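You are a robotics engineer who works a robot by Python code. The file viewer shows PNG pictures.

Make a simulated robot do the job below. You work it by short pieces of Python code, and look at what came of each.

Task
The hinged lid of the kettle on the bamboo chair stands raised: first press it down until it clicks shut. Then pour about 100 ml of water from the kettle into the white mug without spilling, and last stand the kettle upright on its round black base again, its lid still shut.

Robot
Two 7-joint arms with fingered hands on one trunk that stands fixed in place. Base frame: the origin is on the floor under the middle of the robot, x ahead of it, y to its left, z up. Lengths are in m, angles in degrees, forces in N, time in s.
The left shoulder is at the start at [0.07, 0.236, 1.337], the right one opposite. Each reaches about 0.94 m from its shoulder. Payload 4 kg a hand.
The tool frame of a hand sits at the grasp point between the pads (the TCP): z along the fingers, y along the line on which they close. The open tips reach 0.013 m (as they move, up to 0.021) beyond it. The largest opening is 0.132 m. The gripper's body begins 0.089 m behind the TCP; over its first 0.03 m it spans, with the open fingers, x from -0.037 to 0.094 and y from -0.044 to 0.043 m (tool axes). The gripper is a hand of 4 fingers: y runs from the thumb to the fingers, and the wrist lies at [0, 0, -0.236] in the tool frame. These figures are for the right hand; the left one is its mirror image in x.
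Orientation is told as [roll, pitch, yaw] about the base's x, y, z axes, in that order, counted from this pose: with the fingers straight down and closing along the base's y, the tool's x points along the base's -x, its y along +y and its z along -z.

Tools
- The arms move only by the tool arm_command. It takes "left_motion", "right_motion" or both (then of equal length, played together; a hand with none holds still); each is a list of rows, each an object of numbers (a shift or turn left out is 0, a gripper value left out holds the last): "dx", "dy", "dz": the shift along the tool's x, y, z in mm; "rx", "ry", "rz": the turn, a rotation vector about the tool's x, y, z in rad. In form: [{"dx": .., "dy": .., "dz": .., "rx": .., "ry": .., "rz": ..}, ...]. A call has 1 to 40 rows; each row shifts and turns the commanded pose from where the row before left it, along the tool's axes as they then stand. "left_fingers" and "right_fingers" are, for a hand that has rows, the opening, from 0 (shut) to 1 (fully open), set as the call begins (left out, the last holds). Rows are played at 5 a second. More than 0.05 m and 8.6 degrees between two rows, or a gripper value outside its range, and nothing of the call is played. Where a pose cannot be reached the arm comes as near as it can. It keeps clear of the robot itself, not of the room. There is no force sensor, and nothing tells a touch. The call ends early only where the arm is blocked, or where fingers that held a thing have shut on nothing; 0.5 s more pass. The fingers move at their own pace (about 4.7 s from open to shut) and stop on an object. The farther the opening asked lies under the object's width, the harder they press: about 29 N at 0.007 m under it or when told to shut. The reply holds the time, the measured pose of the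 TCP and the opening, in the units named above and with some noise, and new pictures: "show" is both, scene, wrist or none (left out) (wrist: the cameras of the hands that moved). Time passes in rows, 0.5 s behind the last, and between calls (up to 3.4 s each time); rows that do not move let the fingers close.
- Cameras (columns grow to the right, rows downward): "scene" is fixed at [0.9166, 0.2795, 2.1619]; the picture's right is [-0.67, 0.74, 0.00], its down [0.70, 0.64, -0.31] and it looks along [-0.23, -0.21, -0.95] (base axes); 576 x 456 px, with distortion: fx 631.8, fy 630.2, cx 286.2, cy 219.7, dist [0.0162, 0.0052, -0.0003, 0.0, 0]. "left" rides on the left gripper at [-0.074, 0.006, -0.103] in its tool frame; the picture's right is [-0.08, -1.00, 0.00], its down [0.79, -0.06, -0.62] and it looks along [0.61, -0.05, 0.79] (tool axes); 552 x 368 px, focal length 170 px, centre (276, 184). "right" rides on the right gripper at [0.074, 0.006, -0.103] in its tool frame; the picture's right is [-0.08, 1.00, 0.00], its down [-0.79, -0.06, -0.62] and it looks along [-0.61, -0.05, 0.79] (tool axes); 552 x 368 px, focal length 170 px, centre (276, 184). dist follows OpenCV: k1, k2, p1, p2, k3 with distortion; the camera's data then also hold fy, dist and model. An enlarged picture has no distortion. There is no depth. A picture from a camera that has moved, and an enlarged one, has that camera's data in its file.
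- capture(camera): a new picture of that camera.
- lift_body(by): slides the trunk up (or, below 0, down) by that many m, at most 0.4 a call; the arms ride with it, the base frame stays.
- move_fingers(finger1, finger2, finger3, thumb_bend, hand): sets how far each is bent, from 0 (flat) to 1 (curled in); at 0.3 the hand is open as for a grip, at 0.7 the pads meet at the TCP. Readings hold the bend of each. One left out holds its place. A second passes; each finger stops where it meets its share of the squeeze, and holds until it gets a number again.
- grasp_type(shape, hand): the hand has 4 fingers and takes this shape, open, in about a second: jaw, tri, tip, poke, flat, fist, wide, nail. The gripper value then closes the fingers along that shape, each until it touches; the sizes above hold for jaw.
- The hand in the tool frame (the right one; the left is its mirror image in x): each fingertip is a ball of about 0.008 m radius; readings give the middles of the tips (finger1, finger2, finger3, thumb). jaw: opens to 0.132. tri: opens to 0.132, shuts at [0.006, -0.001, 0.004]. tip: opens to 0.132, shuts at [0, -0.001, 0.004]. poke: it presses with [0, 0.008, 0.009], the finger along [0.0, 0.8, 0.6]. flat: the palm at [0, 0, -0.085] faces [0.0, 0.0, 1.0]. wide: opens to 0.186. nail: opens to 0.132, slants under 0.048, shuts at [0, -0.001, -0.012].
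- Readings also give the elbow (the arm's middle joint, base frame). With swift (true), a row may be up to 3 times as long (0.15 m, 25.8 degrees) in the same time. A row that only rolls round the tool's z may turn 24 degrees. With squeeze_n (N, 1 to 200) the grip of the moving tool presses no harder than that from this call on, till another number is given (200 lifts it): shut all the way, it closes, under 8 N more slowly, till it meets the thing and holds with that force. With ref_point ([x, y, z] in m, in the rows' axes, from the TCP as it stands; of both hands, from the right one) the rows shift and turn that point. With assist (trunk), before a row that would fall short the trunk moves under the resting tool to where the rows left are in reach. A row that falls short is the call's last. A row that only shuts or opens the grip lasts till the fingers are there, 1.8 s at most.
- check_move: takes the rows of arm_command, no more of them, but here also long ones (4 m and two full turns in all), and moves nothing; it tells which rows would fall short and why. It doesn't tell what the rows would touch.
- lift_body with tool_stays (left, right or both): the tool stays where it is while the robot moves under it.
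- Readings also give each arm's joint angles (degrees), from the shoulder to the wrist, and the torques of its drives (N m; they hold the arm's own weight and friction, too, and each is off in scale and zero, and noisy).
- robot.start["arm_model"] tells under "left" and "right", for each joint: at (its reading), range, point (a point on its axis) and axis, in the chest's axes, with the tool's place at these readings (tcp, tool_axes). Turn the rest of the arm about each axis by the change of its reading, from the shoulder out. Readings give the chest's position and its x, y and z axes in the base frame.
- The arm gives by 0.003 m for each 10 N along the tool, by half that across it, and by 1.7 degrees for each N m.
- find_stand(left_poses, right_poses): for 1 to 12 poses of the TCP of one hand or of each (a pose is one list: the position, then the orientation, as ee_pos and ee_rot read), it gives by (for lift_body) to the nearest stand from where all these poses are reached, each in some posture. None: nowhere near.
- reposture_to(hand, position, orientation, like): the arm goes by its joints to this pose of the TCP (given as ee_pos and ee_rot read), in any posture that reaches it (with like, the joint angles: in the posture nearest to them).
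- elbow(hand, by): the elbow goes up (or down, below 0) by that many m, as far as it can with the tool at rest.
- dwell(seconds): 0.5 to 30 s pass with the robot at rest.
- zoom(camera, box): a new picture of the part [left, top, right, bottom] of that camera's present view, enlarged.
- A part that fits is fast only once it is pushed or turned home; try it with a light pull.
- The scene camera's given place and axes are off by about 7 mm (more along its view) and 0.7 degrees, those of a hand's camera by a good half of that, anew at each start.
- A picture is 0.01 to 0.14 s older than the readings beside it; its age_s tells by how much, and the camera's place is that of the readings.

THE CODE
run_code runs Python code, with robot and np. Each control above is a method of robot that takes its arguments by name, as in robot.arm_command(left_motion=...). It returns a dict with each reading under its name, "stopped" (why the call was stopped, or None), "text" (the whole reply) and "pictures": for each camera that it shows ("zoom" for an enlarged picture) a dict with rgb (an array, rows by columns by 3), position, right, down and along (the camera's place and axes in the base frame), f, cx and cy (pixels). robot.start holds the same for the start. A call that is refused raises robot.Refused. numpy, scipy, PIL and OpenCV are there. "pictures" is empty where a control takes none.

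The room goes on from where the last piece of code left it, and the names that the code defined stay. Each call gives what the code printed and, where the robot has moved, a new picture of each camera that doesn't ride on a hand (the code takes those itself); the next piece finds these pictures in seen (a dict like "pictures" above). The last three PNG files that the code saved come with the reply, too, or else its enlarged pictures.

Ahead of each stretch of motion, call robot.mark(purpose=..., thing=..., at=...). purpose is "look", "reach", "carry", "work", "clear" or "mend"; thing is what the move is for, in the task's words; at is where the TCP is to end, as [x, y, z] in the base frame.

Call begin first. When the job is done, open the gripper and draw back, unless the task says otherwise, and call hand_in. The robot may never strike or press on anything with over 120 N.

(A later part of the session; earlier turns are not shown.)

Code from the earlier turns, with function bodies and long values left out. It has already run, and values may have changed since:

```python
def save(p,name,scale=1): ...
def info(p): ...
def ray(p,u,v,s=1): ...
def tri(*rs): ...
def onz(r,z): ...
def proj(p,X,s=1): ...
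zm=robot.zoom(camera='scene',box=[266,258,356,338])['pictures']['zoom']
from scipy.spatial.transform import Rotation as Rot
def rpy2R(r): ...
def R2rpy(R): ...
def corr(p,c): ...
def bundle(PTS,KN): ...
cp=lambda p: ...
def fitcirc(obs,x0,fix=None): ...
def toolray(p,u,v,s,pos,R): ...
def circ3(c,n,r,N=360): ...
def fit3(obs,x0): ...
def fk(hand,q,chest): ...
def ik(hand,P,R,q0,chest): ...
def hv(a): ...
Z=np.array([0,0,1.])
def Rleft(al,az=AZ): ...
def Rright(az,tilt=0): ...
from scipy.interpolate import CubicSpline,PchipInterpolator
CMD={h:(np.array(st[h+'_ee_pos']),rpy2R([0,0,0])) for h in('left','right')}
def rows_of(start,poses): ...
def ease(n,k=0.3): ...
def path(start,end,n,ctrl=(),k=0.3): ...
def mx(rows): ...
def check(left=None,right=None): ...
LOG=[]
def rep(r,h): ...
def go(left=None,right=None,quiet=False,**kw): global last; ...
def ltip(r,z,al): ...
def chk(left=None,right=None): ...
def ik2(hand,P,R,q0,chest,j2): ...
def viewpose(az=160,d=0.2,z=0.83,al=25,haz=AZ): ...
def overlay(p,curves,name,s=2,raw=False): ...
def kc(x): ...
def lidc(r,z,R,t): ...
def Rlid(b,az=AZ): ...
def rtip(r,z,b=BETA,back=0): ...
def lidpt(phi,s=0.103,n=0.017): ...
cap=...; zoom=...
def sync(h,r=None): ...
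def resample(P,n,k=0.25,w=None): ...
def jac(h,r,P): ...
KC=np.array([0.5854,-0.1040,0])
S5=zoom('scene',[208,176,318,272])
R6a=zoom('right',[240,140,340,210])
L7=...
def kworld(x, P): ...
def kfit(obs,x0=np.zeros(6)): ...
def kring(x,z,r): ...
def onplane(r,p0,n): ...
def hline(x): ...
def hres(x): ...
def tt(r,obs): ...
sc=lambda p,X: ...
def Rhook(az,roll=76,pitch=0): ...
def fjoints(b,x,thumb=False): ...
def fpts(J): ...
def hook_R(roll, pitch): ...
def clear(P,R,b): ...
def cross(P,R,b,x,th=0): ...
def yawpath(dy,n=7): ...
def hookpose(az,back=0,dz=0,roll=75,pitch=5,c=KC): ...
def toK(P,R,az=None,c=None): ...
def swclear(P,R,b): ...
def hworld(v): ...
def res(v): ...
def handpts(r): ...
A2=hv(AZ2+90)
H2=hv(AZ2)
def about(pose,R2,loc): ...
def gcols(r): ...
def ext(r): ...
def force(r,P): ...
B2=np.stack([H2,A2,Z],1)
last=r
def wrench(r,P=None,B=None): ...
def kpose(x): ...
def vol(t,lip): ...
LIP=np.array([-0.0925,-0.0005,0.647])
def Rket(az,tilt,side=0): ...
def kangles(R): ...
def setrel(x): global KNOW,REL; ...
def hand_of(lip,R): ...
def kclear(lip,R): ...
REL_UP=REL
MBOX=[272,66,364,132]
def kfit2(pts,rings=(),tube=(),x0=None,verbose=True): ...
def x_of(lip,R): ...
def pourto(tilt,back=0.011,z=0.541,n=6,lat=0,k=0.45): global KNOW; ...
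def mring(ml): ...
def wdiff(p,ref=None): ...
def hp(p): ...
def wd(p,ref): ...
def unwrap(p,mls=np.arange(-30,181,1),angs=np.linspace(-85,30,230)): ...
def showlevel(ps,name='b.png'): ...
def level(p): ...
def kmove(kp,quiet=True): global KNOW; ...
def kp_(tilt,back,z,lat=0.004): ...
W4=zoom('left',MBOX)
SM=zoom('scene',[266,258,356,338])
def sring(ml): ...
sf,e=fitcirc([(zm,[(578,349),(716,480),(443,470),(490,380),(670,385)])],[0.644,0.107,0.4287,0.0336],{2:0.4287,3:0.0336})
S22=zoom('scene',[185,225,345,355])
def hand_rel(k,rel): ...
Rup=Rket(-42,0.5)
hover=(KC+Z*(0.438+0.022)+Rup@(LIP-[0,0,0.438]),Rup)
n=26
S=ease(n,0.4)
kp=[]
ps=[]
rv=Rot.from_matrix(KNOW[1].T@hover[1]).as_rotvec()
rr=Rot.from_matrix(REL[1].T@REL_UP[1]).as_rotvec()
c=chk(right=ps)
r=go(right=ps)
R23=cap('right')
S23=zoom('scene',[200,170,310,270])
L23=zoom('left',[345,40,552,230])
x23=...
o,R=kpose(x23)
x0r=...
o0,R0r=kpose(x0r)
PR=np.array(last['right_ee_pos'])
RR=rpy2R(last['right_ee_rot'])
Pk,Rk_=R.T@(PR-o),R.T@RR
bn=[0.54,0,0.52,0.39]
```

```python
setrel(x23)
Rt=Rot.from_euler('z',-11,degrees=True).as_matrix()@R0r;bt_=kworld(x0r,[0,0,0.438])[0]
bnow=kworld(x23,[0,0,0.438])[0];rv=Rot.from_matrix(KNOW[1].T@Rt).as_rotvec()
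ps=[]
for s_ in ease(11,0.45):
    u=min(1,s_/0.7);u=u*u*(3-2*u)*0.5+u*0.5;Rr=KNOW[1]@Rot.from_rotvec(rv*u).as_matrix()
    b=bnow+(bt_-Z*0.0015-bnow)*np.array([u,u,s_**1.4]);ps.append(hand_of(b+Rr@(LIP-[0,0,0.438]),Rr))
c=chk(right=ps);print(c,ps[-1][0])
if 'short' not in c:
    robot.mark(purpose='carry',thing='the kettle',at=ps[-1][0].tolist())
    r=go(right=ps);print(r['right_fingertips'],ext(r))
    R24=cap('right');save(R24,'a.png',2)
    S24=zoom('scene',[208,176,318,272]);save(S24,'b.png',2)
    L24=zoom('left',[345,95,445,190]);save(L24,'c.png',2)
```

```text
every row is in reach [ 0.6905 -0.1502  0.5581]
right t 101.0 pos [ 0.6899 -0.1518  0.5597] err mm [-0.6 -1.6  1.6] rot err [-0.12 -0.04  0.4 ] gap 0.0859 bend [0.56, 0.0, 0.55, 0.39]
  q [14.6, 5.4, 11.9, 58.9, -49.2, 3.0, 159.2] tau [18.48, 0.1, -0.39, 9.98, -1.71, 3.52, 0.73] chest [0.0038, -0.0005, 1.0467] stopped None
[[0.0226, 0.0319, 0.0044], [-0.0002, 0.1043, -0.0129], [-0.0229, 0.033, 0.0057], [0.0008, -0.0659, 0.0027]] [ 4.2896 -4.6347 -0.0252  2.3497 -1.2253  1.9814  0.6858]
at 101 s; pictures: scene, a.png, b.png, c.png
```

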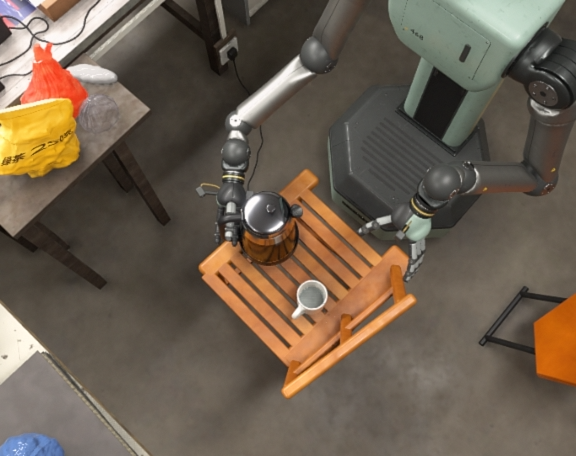

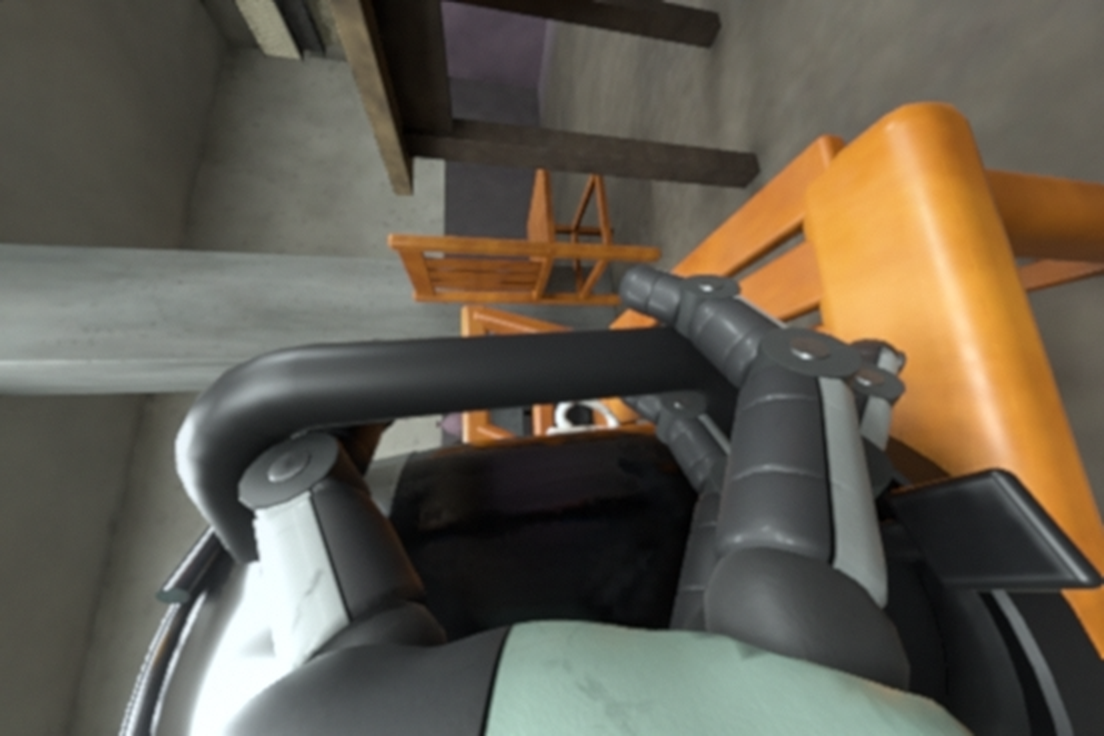

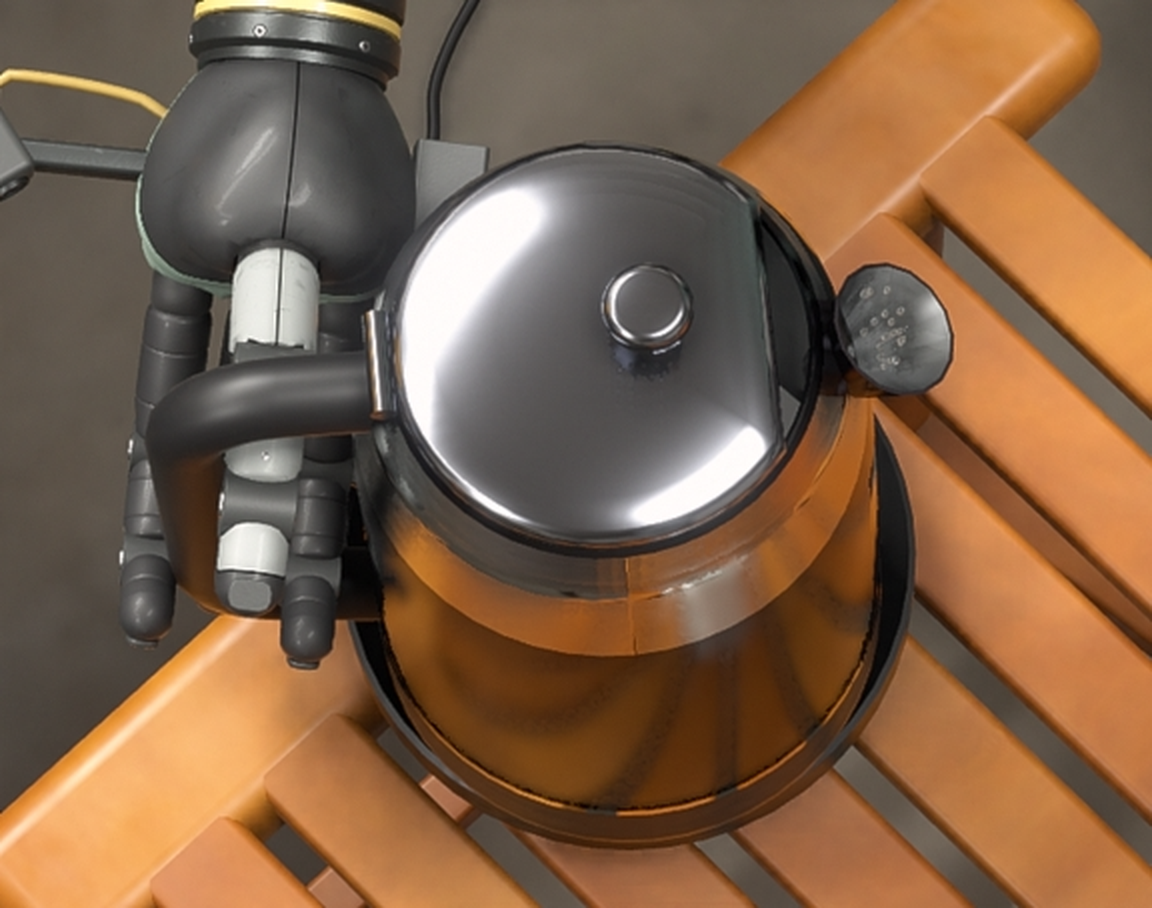

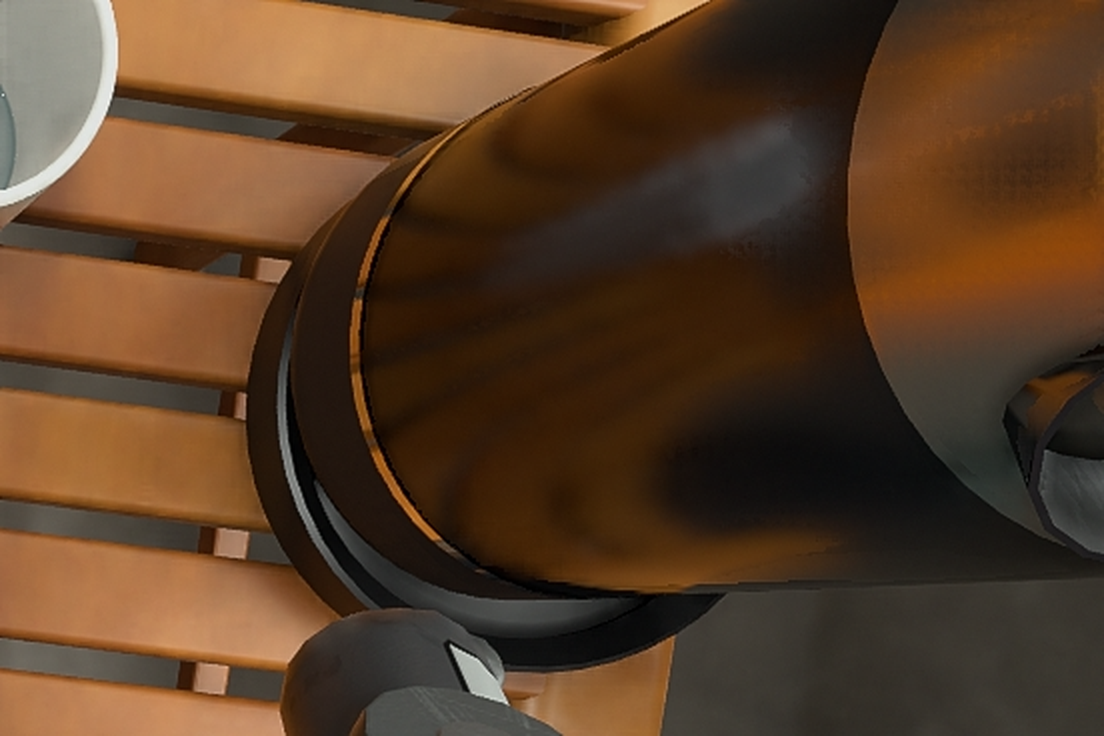

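```python
x24=kfit2([('knob',S24,646,303),('hingeN',S24,371,311),('hingeF',S24,382,416),('spout',S24,895,329),('cutF',S24,783,445),('cutN',S24,758,202)],
 rings=[(0.471,0.073,S24,[(630,808),(530,789),(440,728),(392,655),(730,790),(820,725),(872,630)]),(0.614,0.0696,S24,[(620,656),(520,637),(430,578),(720,635),(810,570),(865,470)]),
 (0.471,0.073,L24,[(356,350),(375,245),(425,165),(372,450),(425,530),(500,578)]),(0.614,0.0696,L24,[(848,200),(860,90),(895,5),(865,330),(920,440),(1000,510),(1060,540)])],
 tube=[(R24,[(400,341),(550,334),(660,329),(400,419),(550,404),(680,391),(176,450),(203,525)]),(S24,[(146,445),(162,540),(320,354),(320,436),(223,470)])],x0=x23,verbose=False)
def showpose(x):
    o,R=kpose(x);print('axis',np.degrees(B2.T@(R[:,2]-R0r[:,2]))[:2],'az',np.degrees(np.arctan2(R[1,0],R[0,0])),'bottom',B2.T@(kworld(x,[0,0,0.438])[0]-bt_))
    PR=np.array(last['right_ee_pos']);RR=rpy2R(last['right_ee_rot']);Pk,Rk_=R.T@(PR-o),R.T@RR;print(Pk,Rk_[:,2]);return Pk,Rk_
Pk,Rk_=showpose(x24)
overlay(L24,[kring(x24,0.471,0.073),kring(x24,0.438,0.073),kring(x24,0.614,0.0696),kring(x0r,0.438,0.073)],'a.png')
```

```text
axis [ 0.5678 -2.5528] az -41.85147970998473 bottom [-0.001   0.0166  0.0017]
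[0.1081 0.024  0.5586] [ 0.1975  0.962  -0.1888]
at 101 s; pictures: a.png
```

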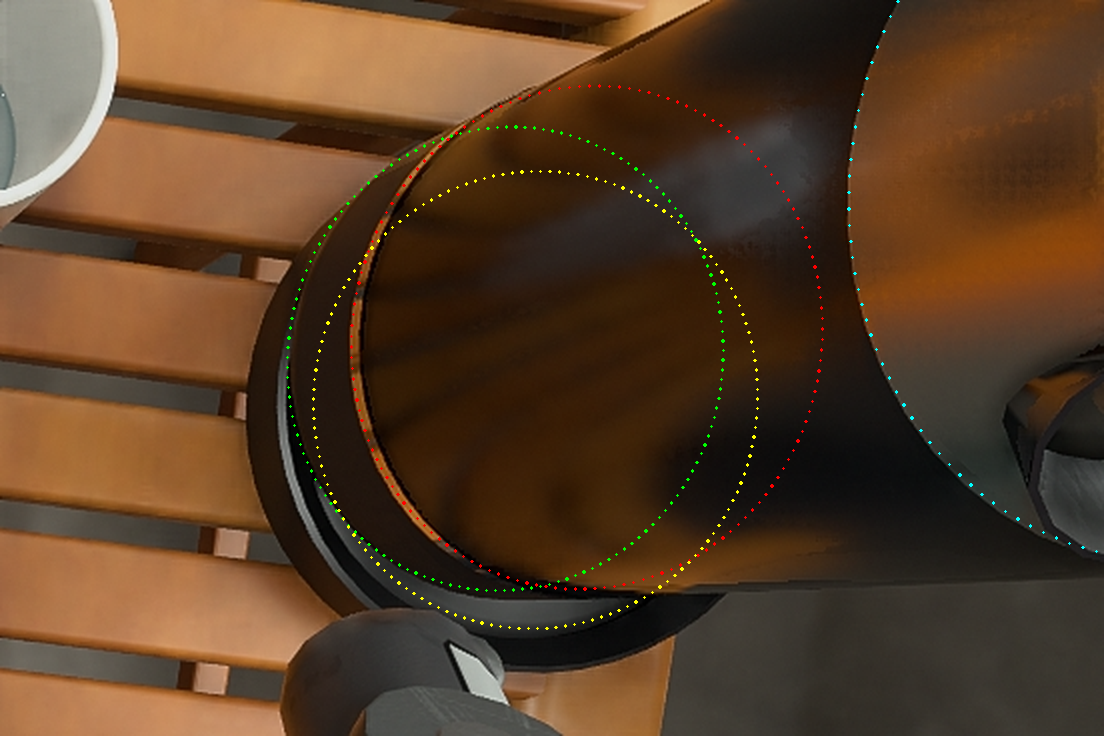

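```python
s0=CMD['right'];e1=(s0[0]-A2*0.0155+H2*0.001+Z*0.004,s0[1])
ps=path(s0,e1,9,ctrl=[s0[0]+Z*0.008,e1[0]+Z*0.004],k=0.45)
c=chk(right=ps);print(c)
if 'short' not in c:
    robot.mark(purpose='mend',thing='the kettle',at=e1[0].tolist())
    r=go(right=ps);print(r['right_fingertips'],ext(r))
    R25=cap('right');save(R25,'a.png',2)
    S25=zoom('scene',[208,176,318,272]);save(S25,'b.png',2)
    L25=zoom('left',[345,95,445,190]);save(L25,'c.png',2)
```

```text
every row is in reach
right t 103.2 pos [ 0.6794 -0.1628  0.5633] err mm [-0.3 -1.4  1.2] rot err [ 0.06  0.15 -0.18] gap 0.0868 bend [0.54, 0.0, 0.56, 0.38]
  q [12.4, 5.9, 13.1, 62.2, -50.3, 2.6, 160.0] tau [19.5, 2.3, 1.0, 11.51, -1.44, 4.84, 0.99] chest [0.0041, -0.0004, 1.0467] stopped None
[[0.0228, 0.0351, 0.004], [-0.0002, 0.1043, -0.0129], [-0.0232, 0.0309, 0.0051], [-0.0002, -0.0635, 0.0039]] [ 6.0222 -2.8104  1.3117  3.8605 -1.0059  3.2954  0.9459]
at 103 s; pictures: scene, a.png, b.png, c.png
```

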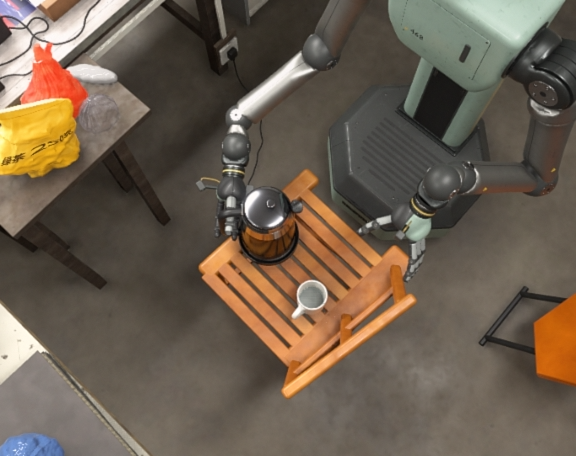

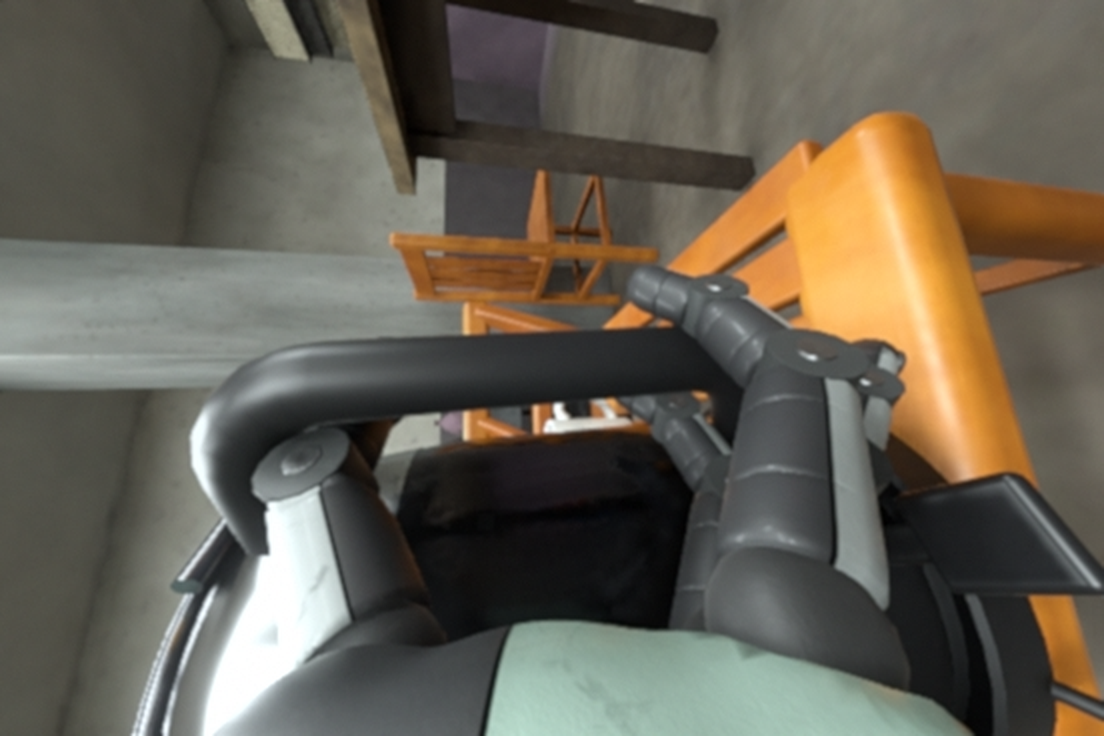

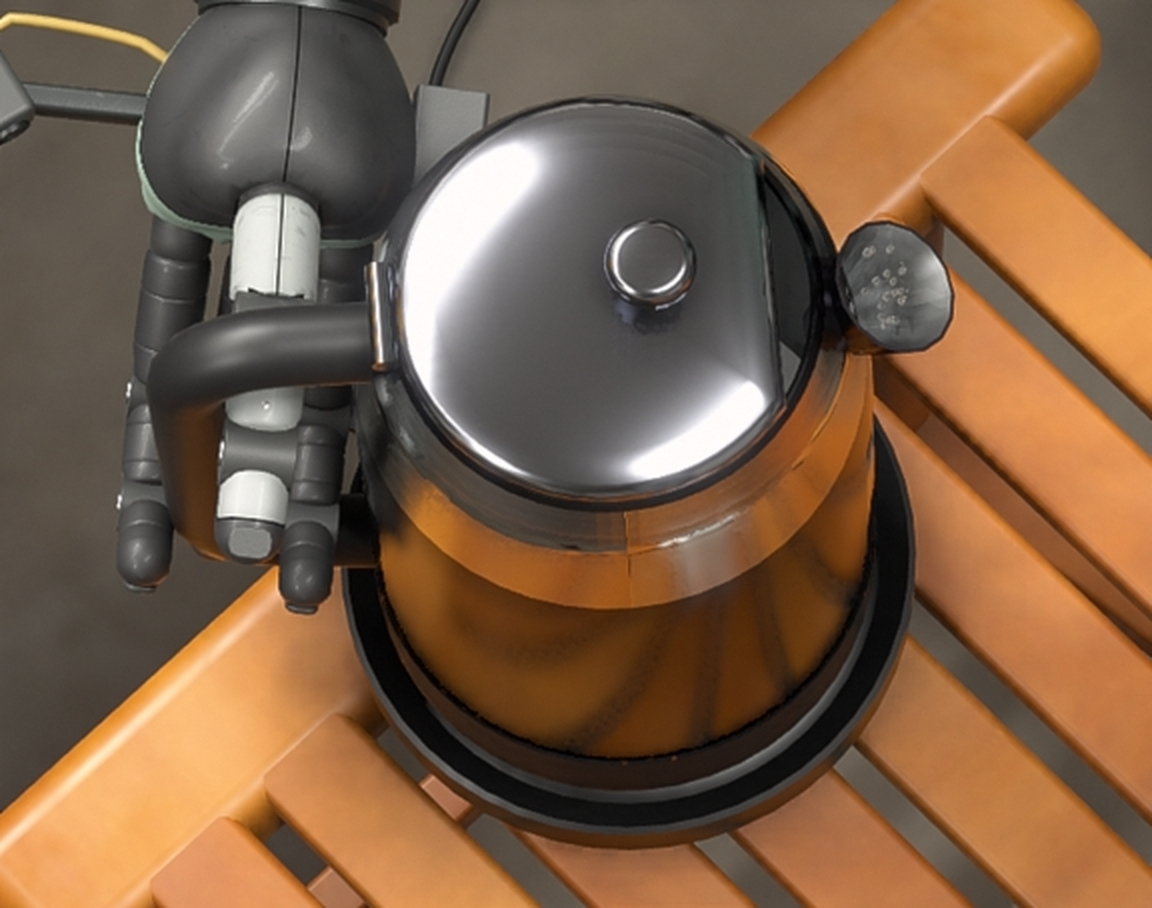

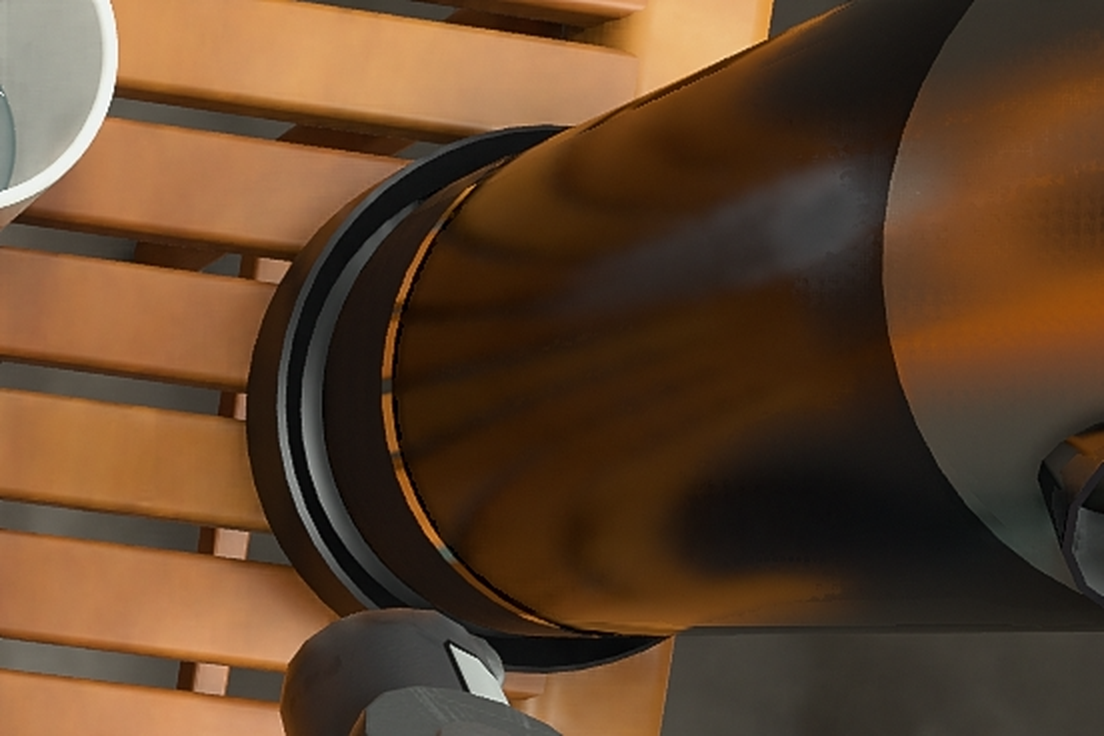

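```python
s0=CMD['right'];e1=about(s0,s0[1]@Rot.from_euler('z',-3,degrees=True).as_matrix(),np.array([0,0.02,-0.025]))
e1=(e1[0]-Z*0.0045+A2*0.003-H2*0.0005,e1[1])
ps=path(s0,e1,5,k=0.45)
robot.mark(purpose='carry',thing='the kettle',at=e1[0].tolist())
r=go(right=ps);print(r['right_fingertips'],ext(r))
robot.mark(purpose='clear',thing='the kettle',at=e1[0].tolist())
r=robot.move_fingers(thumb_bend=0.55,finger2=0.08,hand='right');last=r;LOG.append(r);rep(r,'right');print(r['right_fingertips'],ext(r))
R26=cap('right');save(R26,'a.png',2)
S26=zoom('scene',[208,176,318,272]);save(S26,'b.png',2)
L26=zoom('left',[345,95,445,190]);save(L26,'c.png',2)
```

```text
right t 104.7 pos [ 0.6806 -0.1596  0.5607] err mm [-0.4 -1.4  3.3] rot err [-0.47 -0.42  1.42] gap 0.08 bend [0.55, 0.0, 0.56, 0.41]
  q [13.0, 6.3, 12.1, 61.2, -50.1, 2.6, 158.6] tau [16.38, 2.95, -0.81, 8.87, -1.93, 3.03, 0.28] chest [0.0037, -0.0005, 1.0467] stopped None
[[0.0228, 0.0333, 0.0038], [-0.0002, 0.1043, -0.0129], [-0.0232, 0.0309, 0.0051], [-0.0003, -0.0584, 0.0037]] [ 2.7173 -2.1773 -0.5812  1.2339 -1.4988  1.4878  0.2359]
right t 105.7 pos [ 0.6801 -0.1595  0.5612] err mm [-0.9 -1.3  3.8] rot err [-0.95 -0.54  1.5 ] gap 0.0688 bend [0.52, 0.09, 0.56, 0.46]
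  q [13.0, 6.3, 12.1, 61.4, -50.1, 2.2, 158.9] tau [11.08, 3.86, -0.06, 7.07, -1.04, 0.71, 0.29] chest [0.0027, 0.0004, 1.0472] stopped None
[[0.0229, 0.0379, 0.005], [0.0001, 0.0957, -0.007], [-0.0232, 0.0309, 0.0051], [-0.0003, -0.0425, 0.0045]] [-2.5894 -1.2676  0.1681 -0.5726 -0.615  -0.8316  0.2459]
at 106 s; pictures: scene, a.png, b.png, c.png
```

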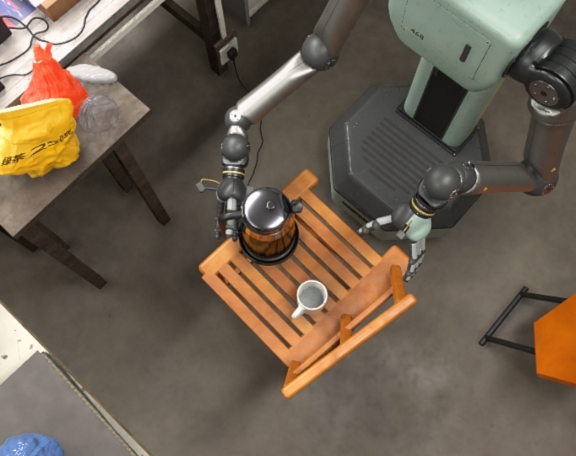

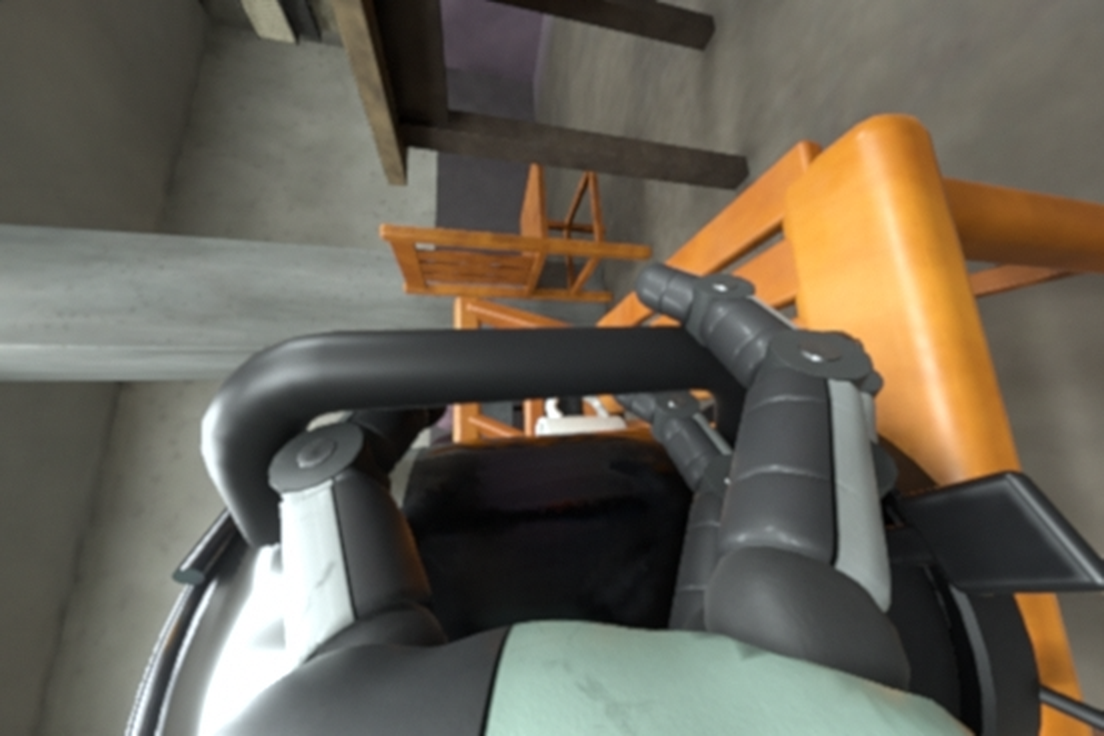

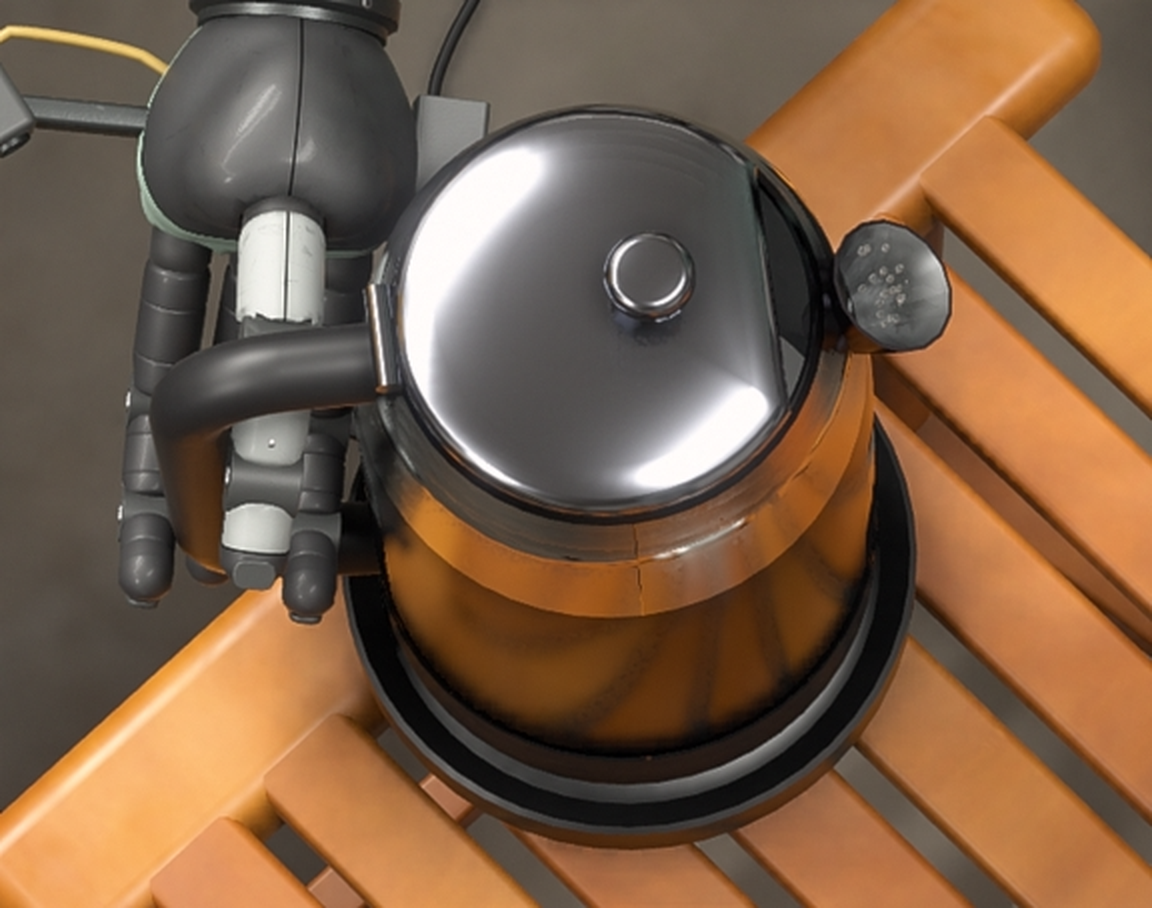

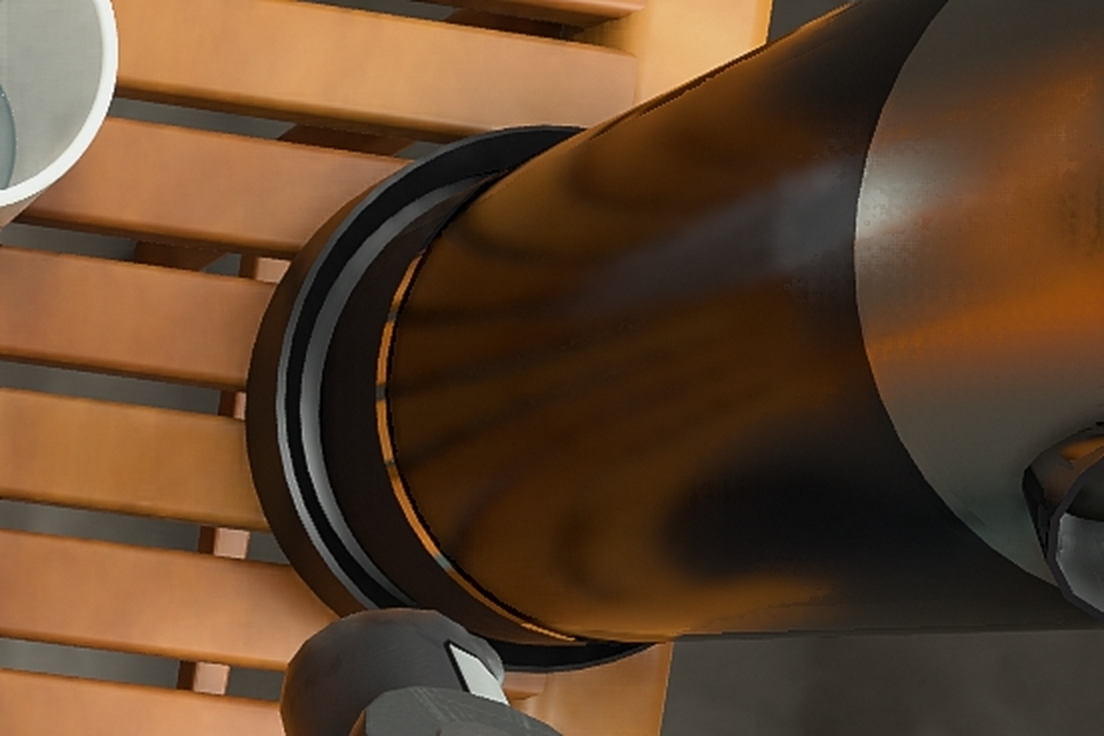

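```python
x26=kfit2([('knob',S26,648,273),('hingeN',S26,374,286),('hingeF',S26,388,390),('spout',S26,893,286),('cutF',S26,789,408),('cutN',S26,755,168)],
 rings=[(0.471,0.073,S26,[(635,752),(530,733),(440,675),(392,600),(730,735),(820,670),(868,570)]),(0.614,0.0696,S26,[(620,617),(520,597),(430,535),(720,598),(810,532),(865,430)]),
 (0.471,0.073,L26,[(381,400),(398,295),(440,215),(395,485),(445,565),(520,620)]),(0.614,0.0696,L26,[(854,250),(870,120),(940,8),(870,380),(925,485),(1000,552),(1055,583)])],
 tube=[(R26,[(400,331),(550,328),(660,327),(400,406),(550,397),(680,389),(201,440),(228,515)]),(S26,[(150,420),(166,510),(320,327),(320,410),(226,450)])],x0=x24,verbose=False)
Pk,Rk_=showpose(x26)
o26,R26k=kpose(x26)
# switch paddle corners in kettle coordinates, from the rest views
SW=np.array([kc(onz(ray(cp(R6a),u,v,2),0.4575)) for u,v in [(833,352),(950,402),(907,502),(786,447)]]);print(SW)
print([R26k.T@(onz(ray(cp(R26),u,v,2),0.4565)-o26) for u,v in [(893,500),(1015,472),(940,590)]])
SWP=np.array([SW[0]+(SW[1]-SW[0])*a+(SW[3]-SW[0])*b for a in np.linspace(0,1,8) for b in np.linspace(0,1,8)])
bo=[0.54,0.08,0.55,0.52]
def allclear(P,R):
    Pk,Rk_=R26k.T@(P-o26),R26k.T@R
    X=np.vstack([fpts(fjoints(bo[i],x,th)) for i,(x,th) in enumerate(((0.023,0),(0,0),(-0.023,0),(0,1)))])@Rk_.T+Pk
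    return np.r_[clear(Pk-[0,-0.0024,0],Rk_,bo),(np.linalg.norm(X[:,None]-SWP[None],axis=2).min()-0.009)*1000].round(1)
M0=(np.array(last['right_ee_pos']),rpy2R(last['right_ee_rot']));print(allclear(*M0))
Hk,Ak=R26k[:,0],R26k[:,1]
def outpose(d,dr,dz,roll,yaw):
    R=Rot.from_euler('z',yaw,degrees=True).as_matrix()@M0[1]@Rot.from_euler('z',roll,degrees=True).as_matrix()
    P,R=about(M0,R,np.array([0,0.042,-0.018]));return (P-R[:,2]*d+Hk*dr+Z*dz,R)
for d,dr,dz,ro,ya in [(0.001,0.004,0.001,-4,0.5),(0.008,0.0055,0.002,-7,2),(0.018,0.0065,0.003,-8,4),(0.03,0.007,0.004,-8,6),(0.045,0.008,0.007,-8,7),(0.065,0.01,0.014,-8,8),(0.1,0.012,0.03,-8,8),(0.14,0.012,0.05,-8,8)]:
    print(d,allclear(*outpose(d,dr,dz,ro,ya)))
```

```text
axis [ 0.1271 -0.436 ] az -40.083278703607334 bottom [ 0.0002 -0.002  -0.0019]
[0.1079 0.0225 0.5641] [ 0.2208  0.9605 -0.1692]
[[ 0.089  -0.0369  0.4575]
 [ 0.1131 -0.0501  0.4575]
 [ 0.101  -0.0721  0.4575]
 [ 0.0764 -0.0581  0.4575]]
[array([ 0.0837, -0.0357,  0.4593]), array([ 0.1099, -0.0514,  0.4591]), array([ 0.0689, -0.0556,  0.4593])]
[-4.3 51.3  5.2 34.1 11.2  5.9  2.  11.8 27.5]
0.001 [-0.5 55.3  8.3 39.5  7.6 10.5  4.1  9.9 30.3]
0.008 [ 0.3 57.  12.1 44.9  6.3 12.8  7.1  7.2 29.9]
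0.018 [ 0.  57.8 16.1 50.8  6.4 13.8  7.4  7.5 28.8]
0.03 [-0.7 56.9 21.9 54.7  7.3 12.7  5.5  8.7 27.1]
0.045 [ 5.6 57.6 32.  58.9 11.4 13.5  3.7 11.2 28.1]
0.065 [21.9 62.1 48.5 67.6 24.1 19.4 11.4 16.6 40.5]
0.1 [54.1 74.2 81.2 85.4 54.7 35.9 36.7 33.  68.6]
0.14 [ 92.3  94.  120.1 109.9  93.   61.6  78.1  62.4 108.9]
at 106 s; pictures: none, as the robot has not moved
```

```python
K=np.array([(0,0,0,0,0),(0.001,0.0028,0.0035,-3,0.3),(0.008,0.0042,0.0055,-5.5,1.5),(0.018,0.005,0.0055,-6.5,3),(0.03,0.006,0.005,-7,5),(0.045,0.007,0.006,-7,6),(0.065,0.009,0.012,-7,7),(0.1,0.012,0.03,-9,7),(0.15,0.012,0.06,-14,7)])
f=PchipInterpolator([0,2,4,5.5,7,8.3,9.6,11.3,14],K);ts=list(np.arange(1,13))+[12.9,13.6,14]
C0=CMD['right'];ps=[]
for t in ts:
    P,R=outpose(*f(t));print(allclear(P,R));ps.append((C0[0]+P-M0[0],R@M0[1].T@C0[1]))
c=chk(right=ps);print(c,ps[-1][0],ps[-1][0]-ps[-1][1][:,2]*0.236,ps[-1][0]+ps[-1][1]@[0.094,0,-0.12])
if 'short' not in c:
    robot.mark(purpose='clear',thing='the kettle',at=ps[-1][0].tolist())
    r=go(right=ps);print(r['right_fingertips'],ext(r))
    R27=cap('right');save(R27,'a.png',2)
    S27=zoom('scene',[208,176,318,272]);save(S27,'b.png',2)
    L27=zoom('left',[340,30,552,200]);save(L27,'c.png',2)
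```

```text
[-2.7 52.9  5.3 36.3 10.2  7.7  2.7 11.4 29.8]
[-1.5 54.2  5.7 38.1  8.8  9.2  3.6 10.7 31.5]
[-0.8 55.1  6.8 40.2  7.9 10.3  4.8  9.6 32.2]
[-0.7 55.8  8.7 43.   7.5 11.2  5.9  8.7 31.8]
[-0.9 56.4 11.6 46.2  7.6 11.9  6.4  8.4 30.3]
[-1.2 56.4 15.2 49.6  7.9 12.1  6.1  8.6 28.5]
[-1.3 56.2 20.6 52.4  8.2 11.8  5.   9.2 26.5]
[ 2.7 56.2 28.6 55.2 10.5 11.8  3.3 10.6 25.1]
[12.9 58.3 39.7 60.4 17.8 14.5  6.  13.4 30.2]
[28.4 63.  55.1 68.7 30.6 20.8 16.4 18.7 43.2]
[48.2 70.7 75.3 81.2 49.  31.4 30.9 27.8 62.6]
[66.6 78.4 94.5 93.1 67.6 42.4 49.1 38.2 82.8]
[ 82.5  86.4 111.1 104.5  83.9  53.4  66.9  50.4 101.9]
[ 94.5  93.8 123.5 113.7  96.1  62.5  80.9  58.5 117.2]
[101.2  98.7 130.4 119.  102.9  67.8  88.9  62.8 126. ]
every row is in reach [ 0.5738 -0.2602  0.6399] [ 0.4056 -0.4218  0.676 ] [ 0.5508 -0.3979  0.7011]
right t 109.1 pos [ 0.5738 -0.2596  0.6398] err mm [ 0.   0.6 -0.1] rot err [-0.15  0.26  0.08] gap 0.0626 bend [0.55, 0.09, 0.56, 0.46]
  q [-2.0, 20.0, 20.2, 86.3, -64.1, 8.2, 162.2] tau [8.61, 12.98, 2.51, 6.94, 0.26, 1.53, 0.02] chest [0.0023, 0.0, 1.0472] stopped None
[[0.0234, 0.0336, 0.0045], [0.0001, 0.0957, -0.007], [-0.0232, 0.0309, 0.0051], [-0.0002, -0.0419, 0.0039]] [ 0.1196  2.2345  0.5025 -0.2165 -0.0924 -0.0128 -0.0233]
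at 109 s; pictures: scene, a.png, b.png, c.png
```

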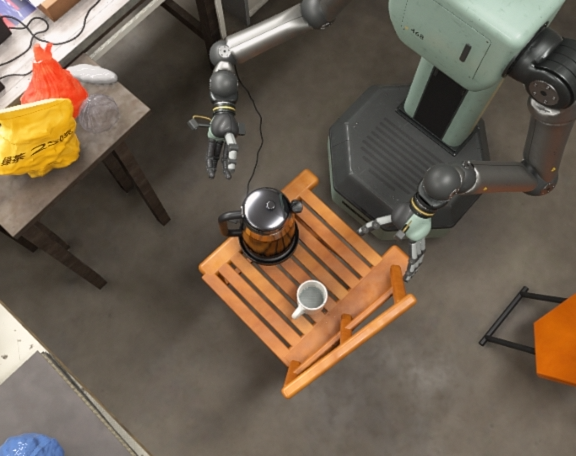

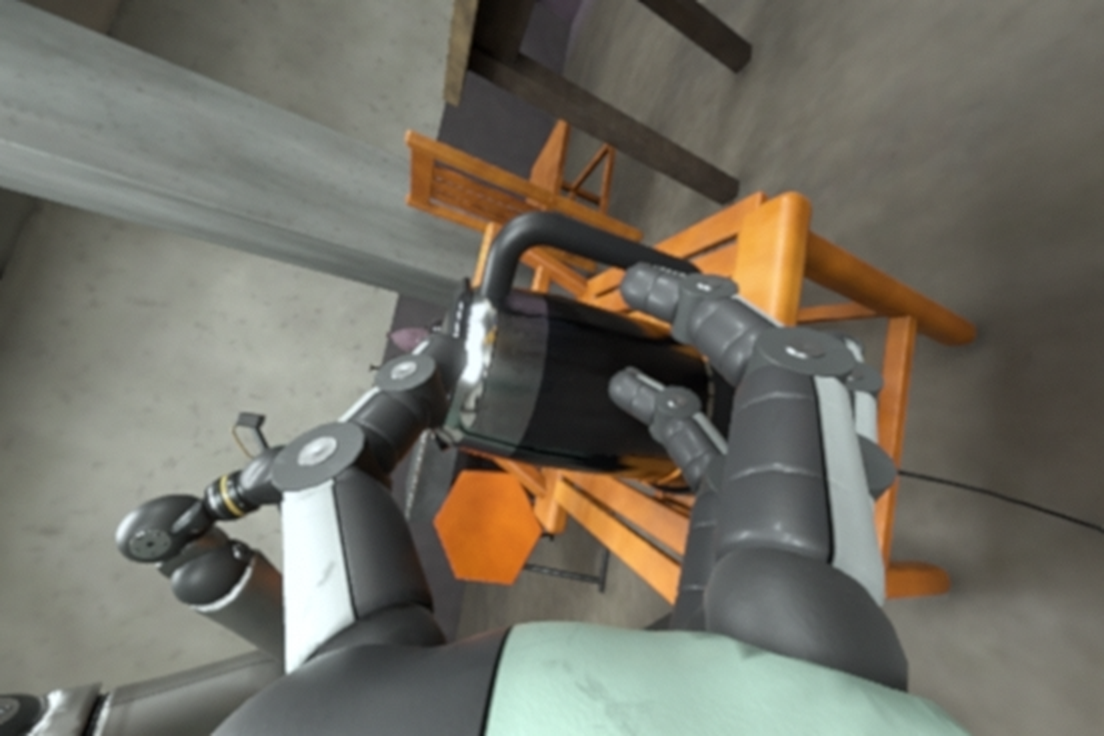

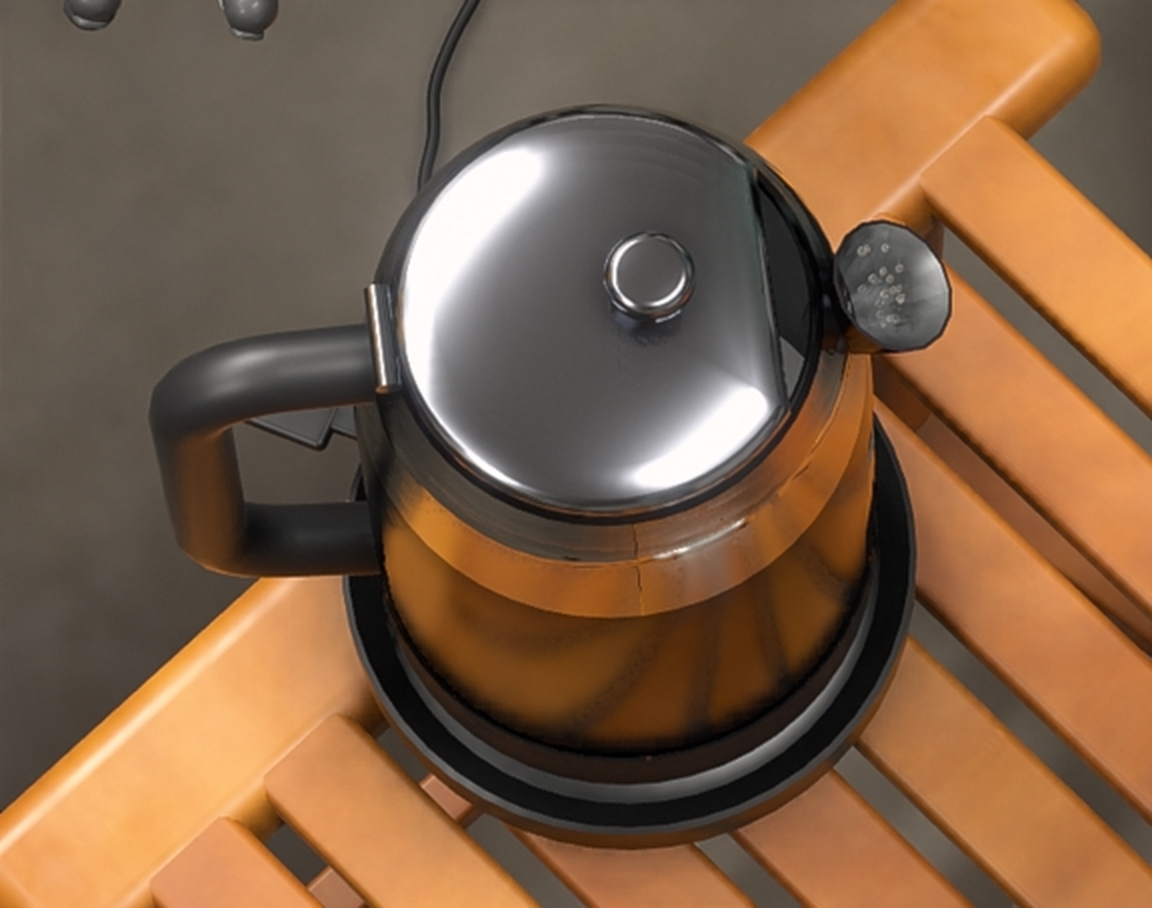

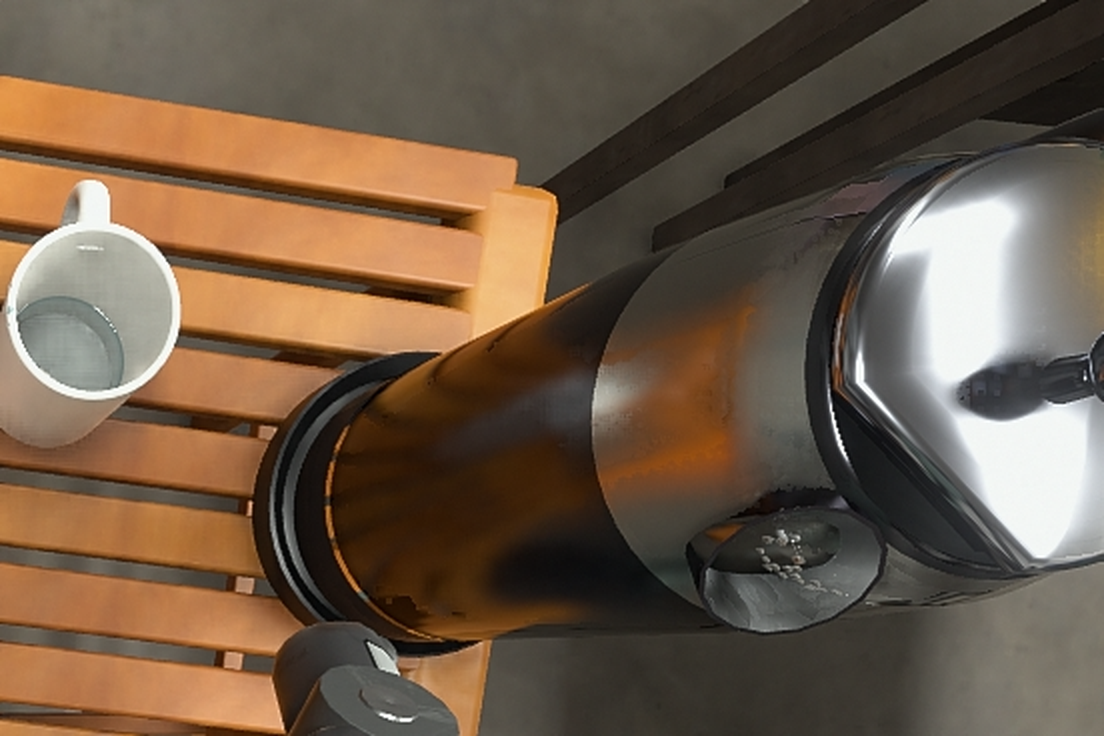

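```python
robot.mark(purpose='clear',thing='the kettle',at=CMD['right'][0].tolist())
r=robot.grasp_type(shape='jaw',hand='right');last=r;print(r['right_finger_gap'],r['right_bend'])
W5=zoom('left',MBOX);print('ml',level(W5));save(W5,'a.png',2)
zf=zoom('scene',[180,150,430,410]);save(zf,'b.png',2)
Rf=zoom('right',[195,95,375,255]);save(Rf,'c.png',2)
```

```text
0.132 [0.3, 0.29, 0.31, 0.31]
ml 95.0
at 110 s; pictures: scene, a.png, b.png, c.png
```

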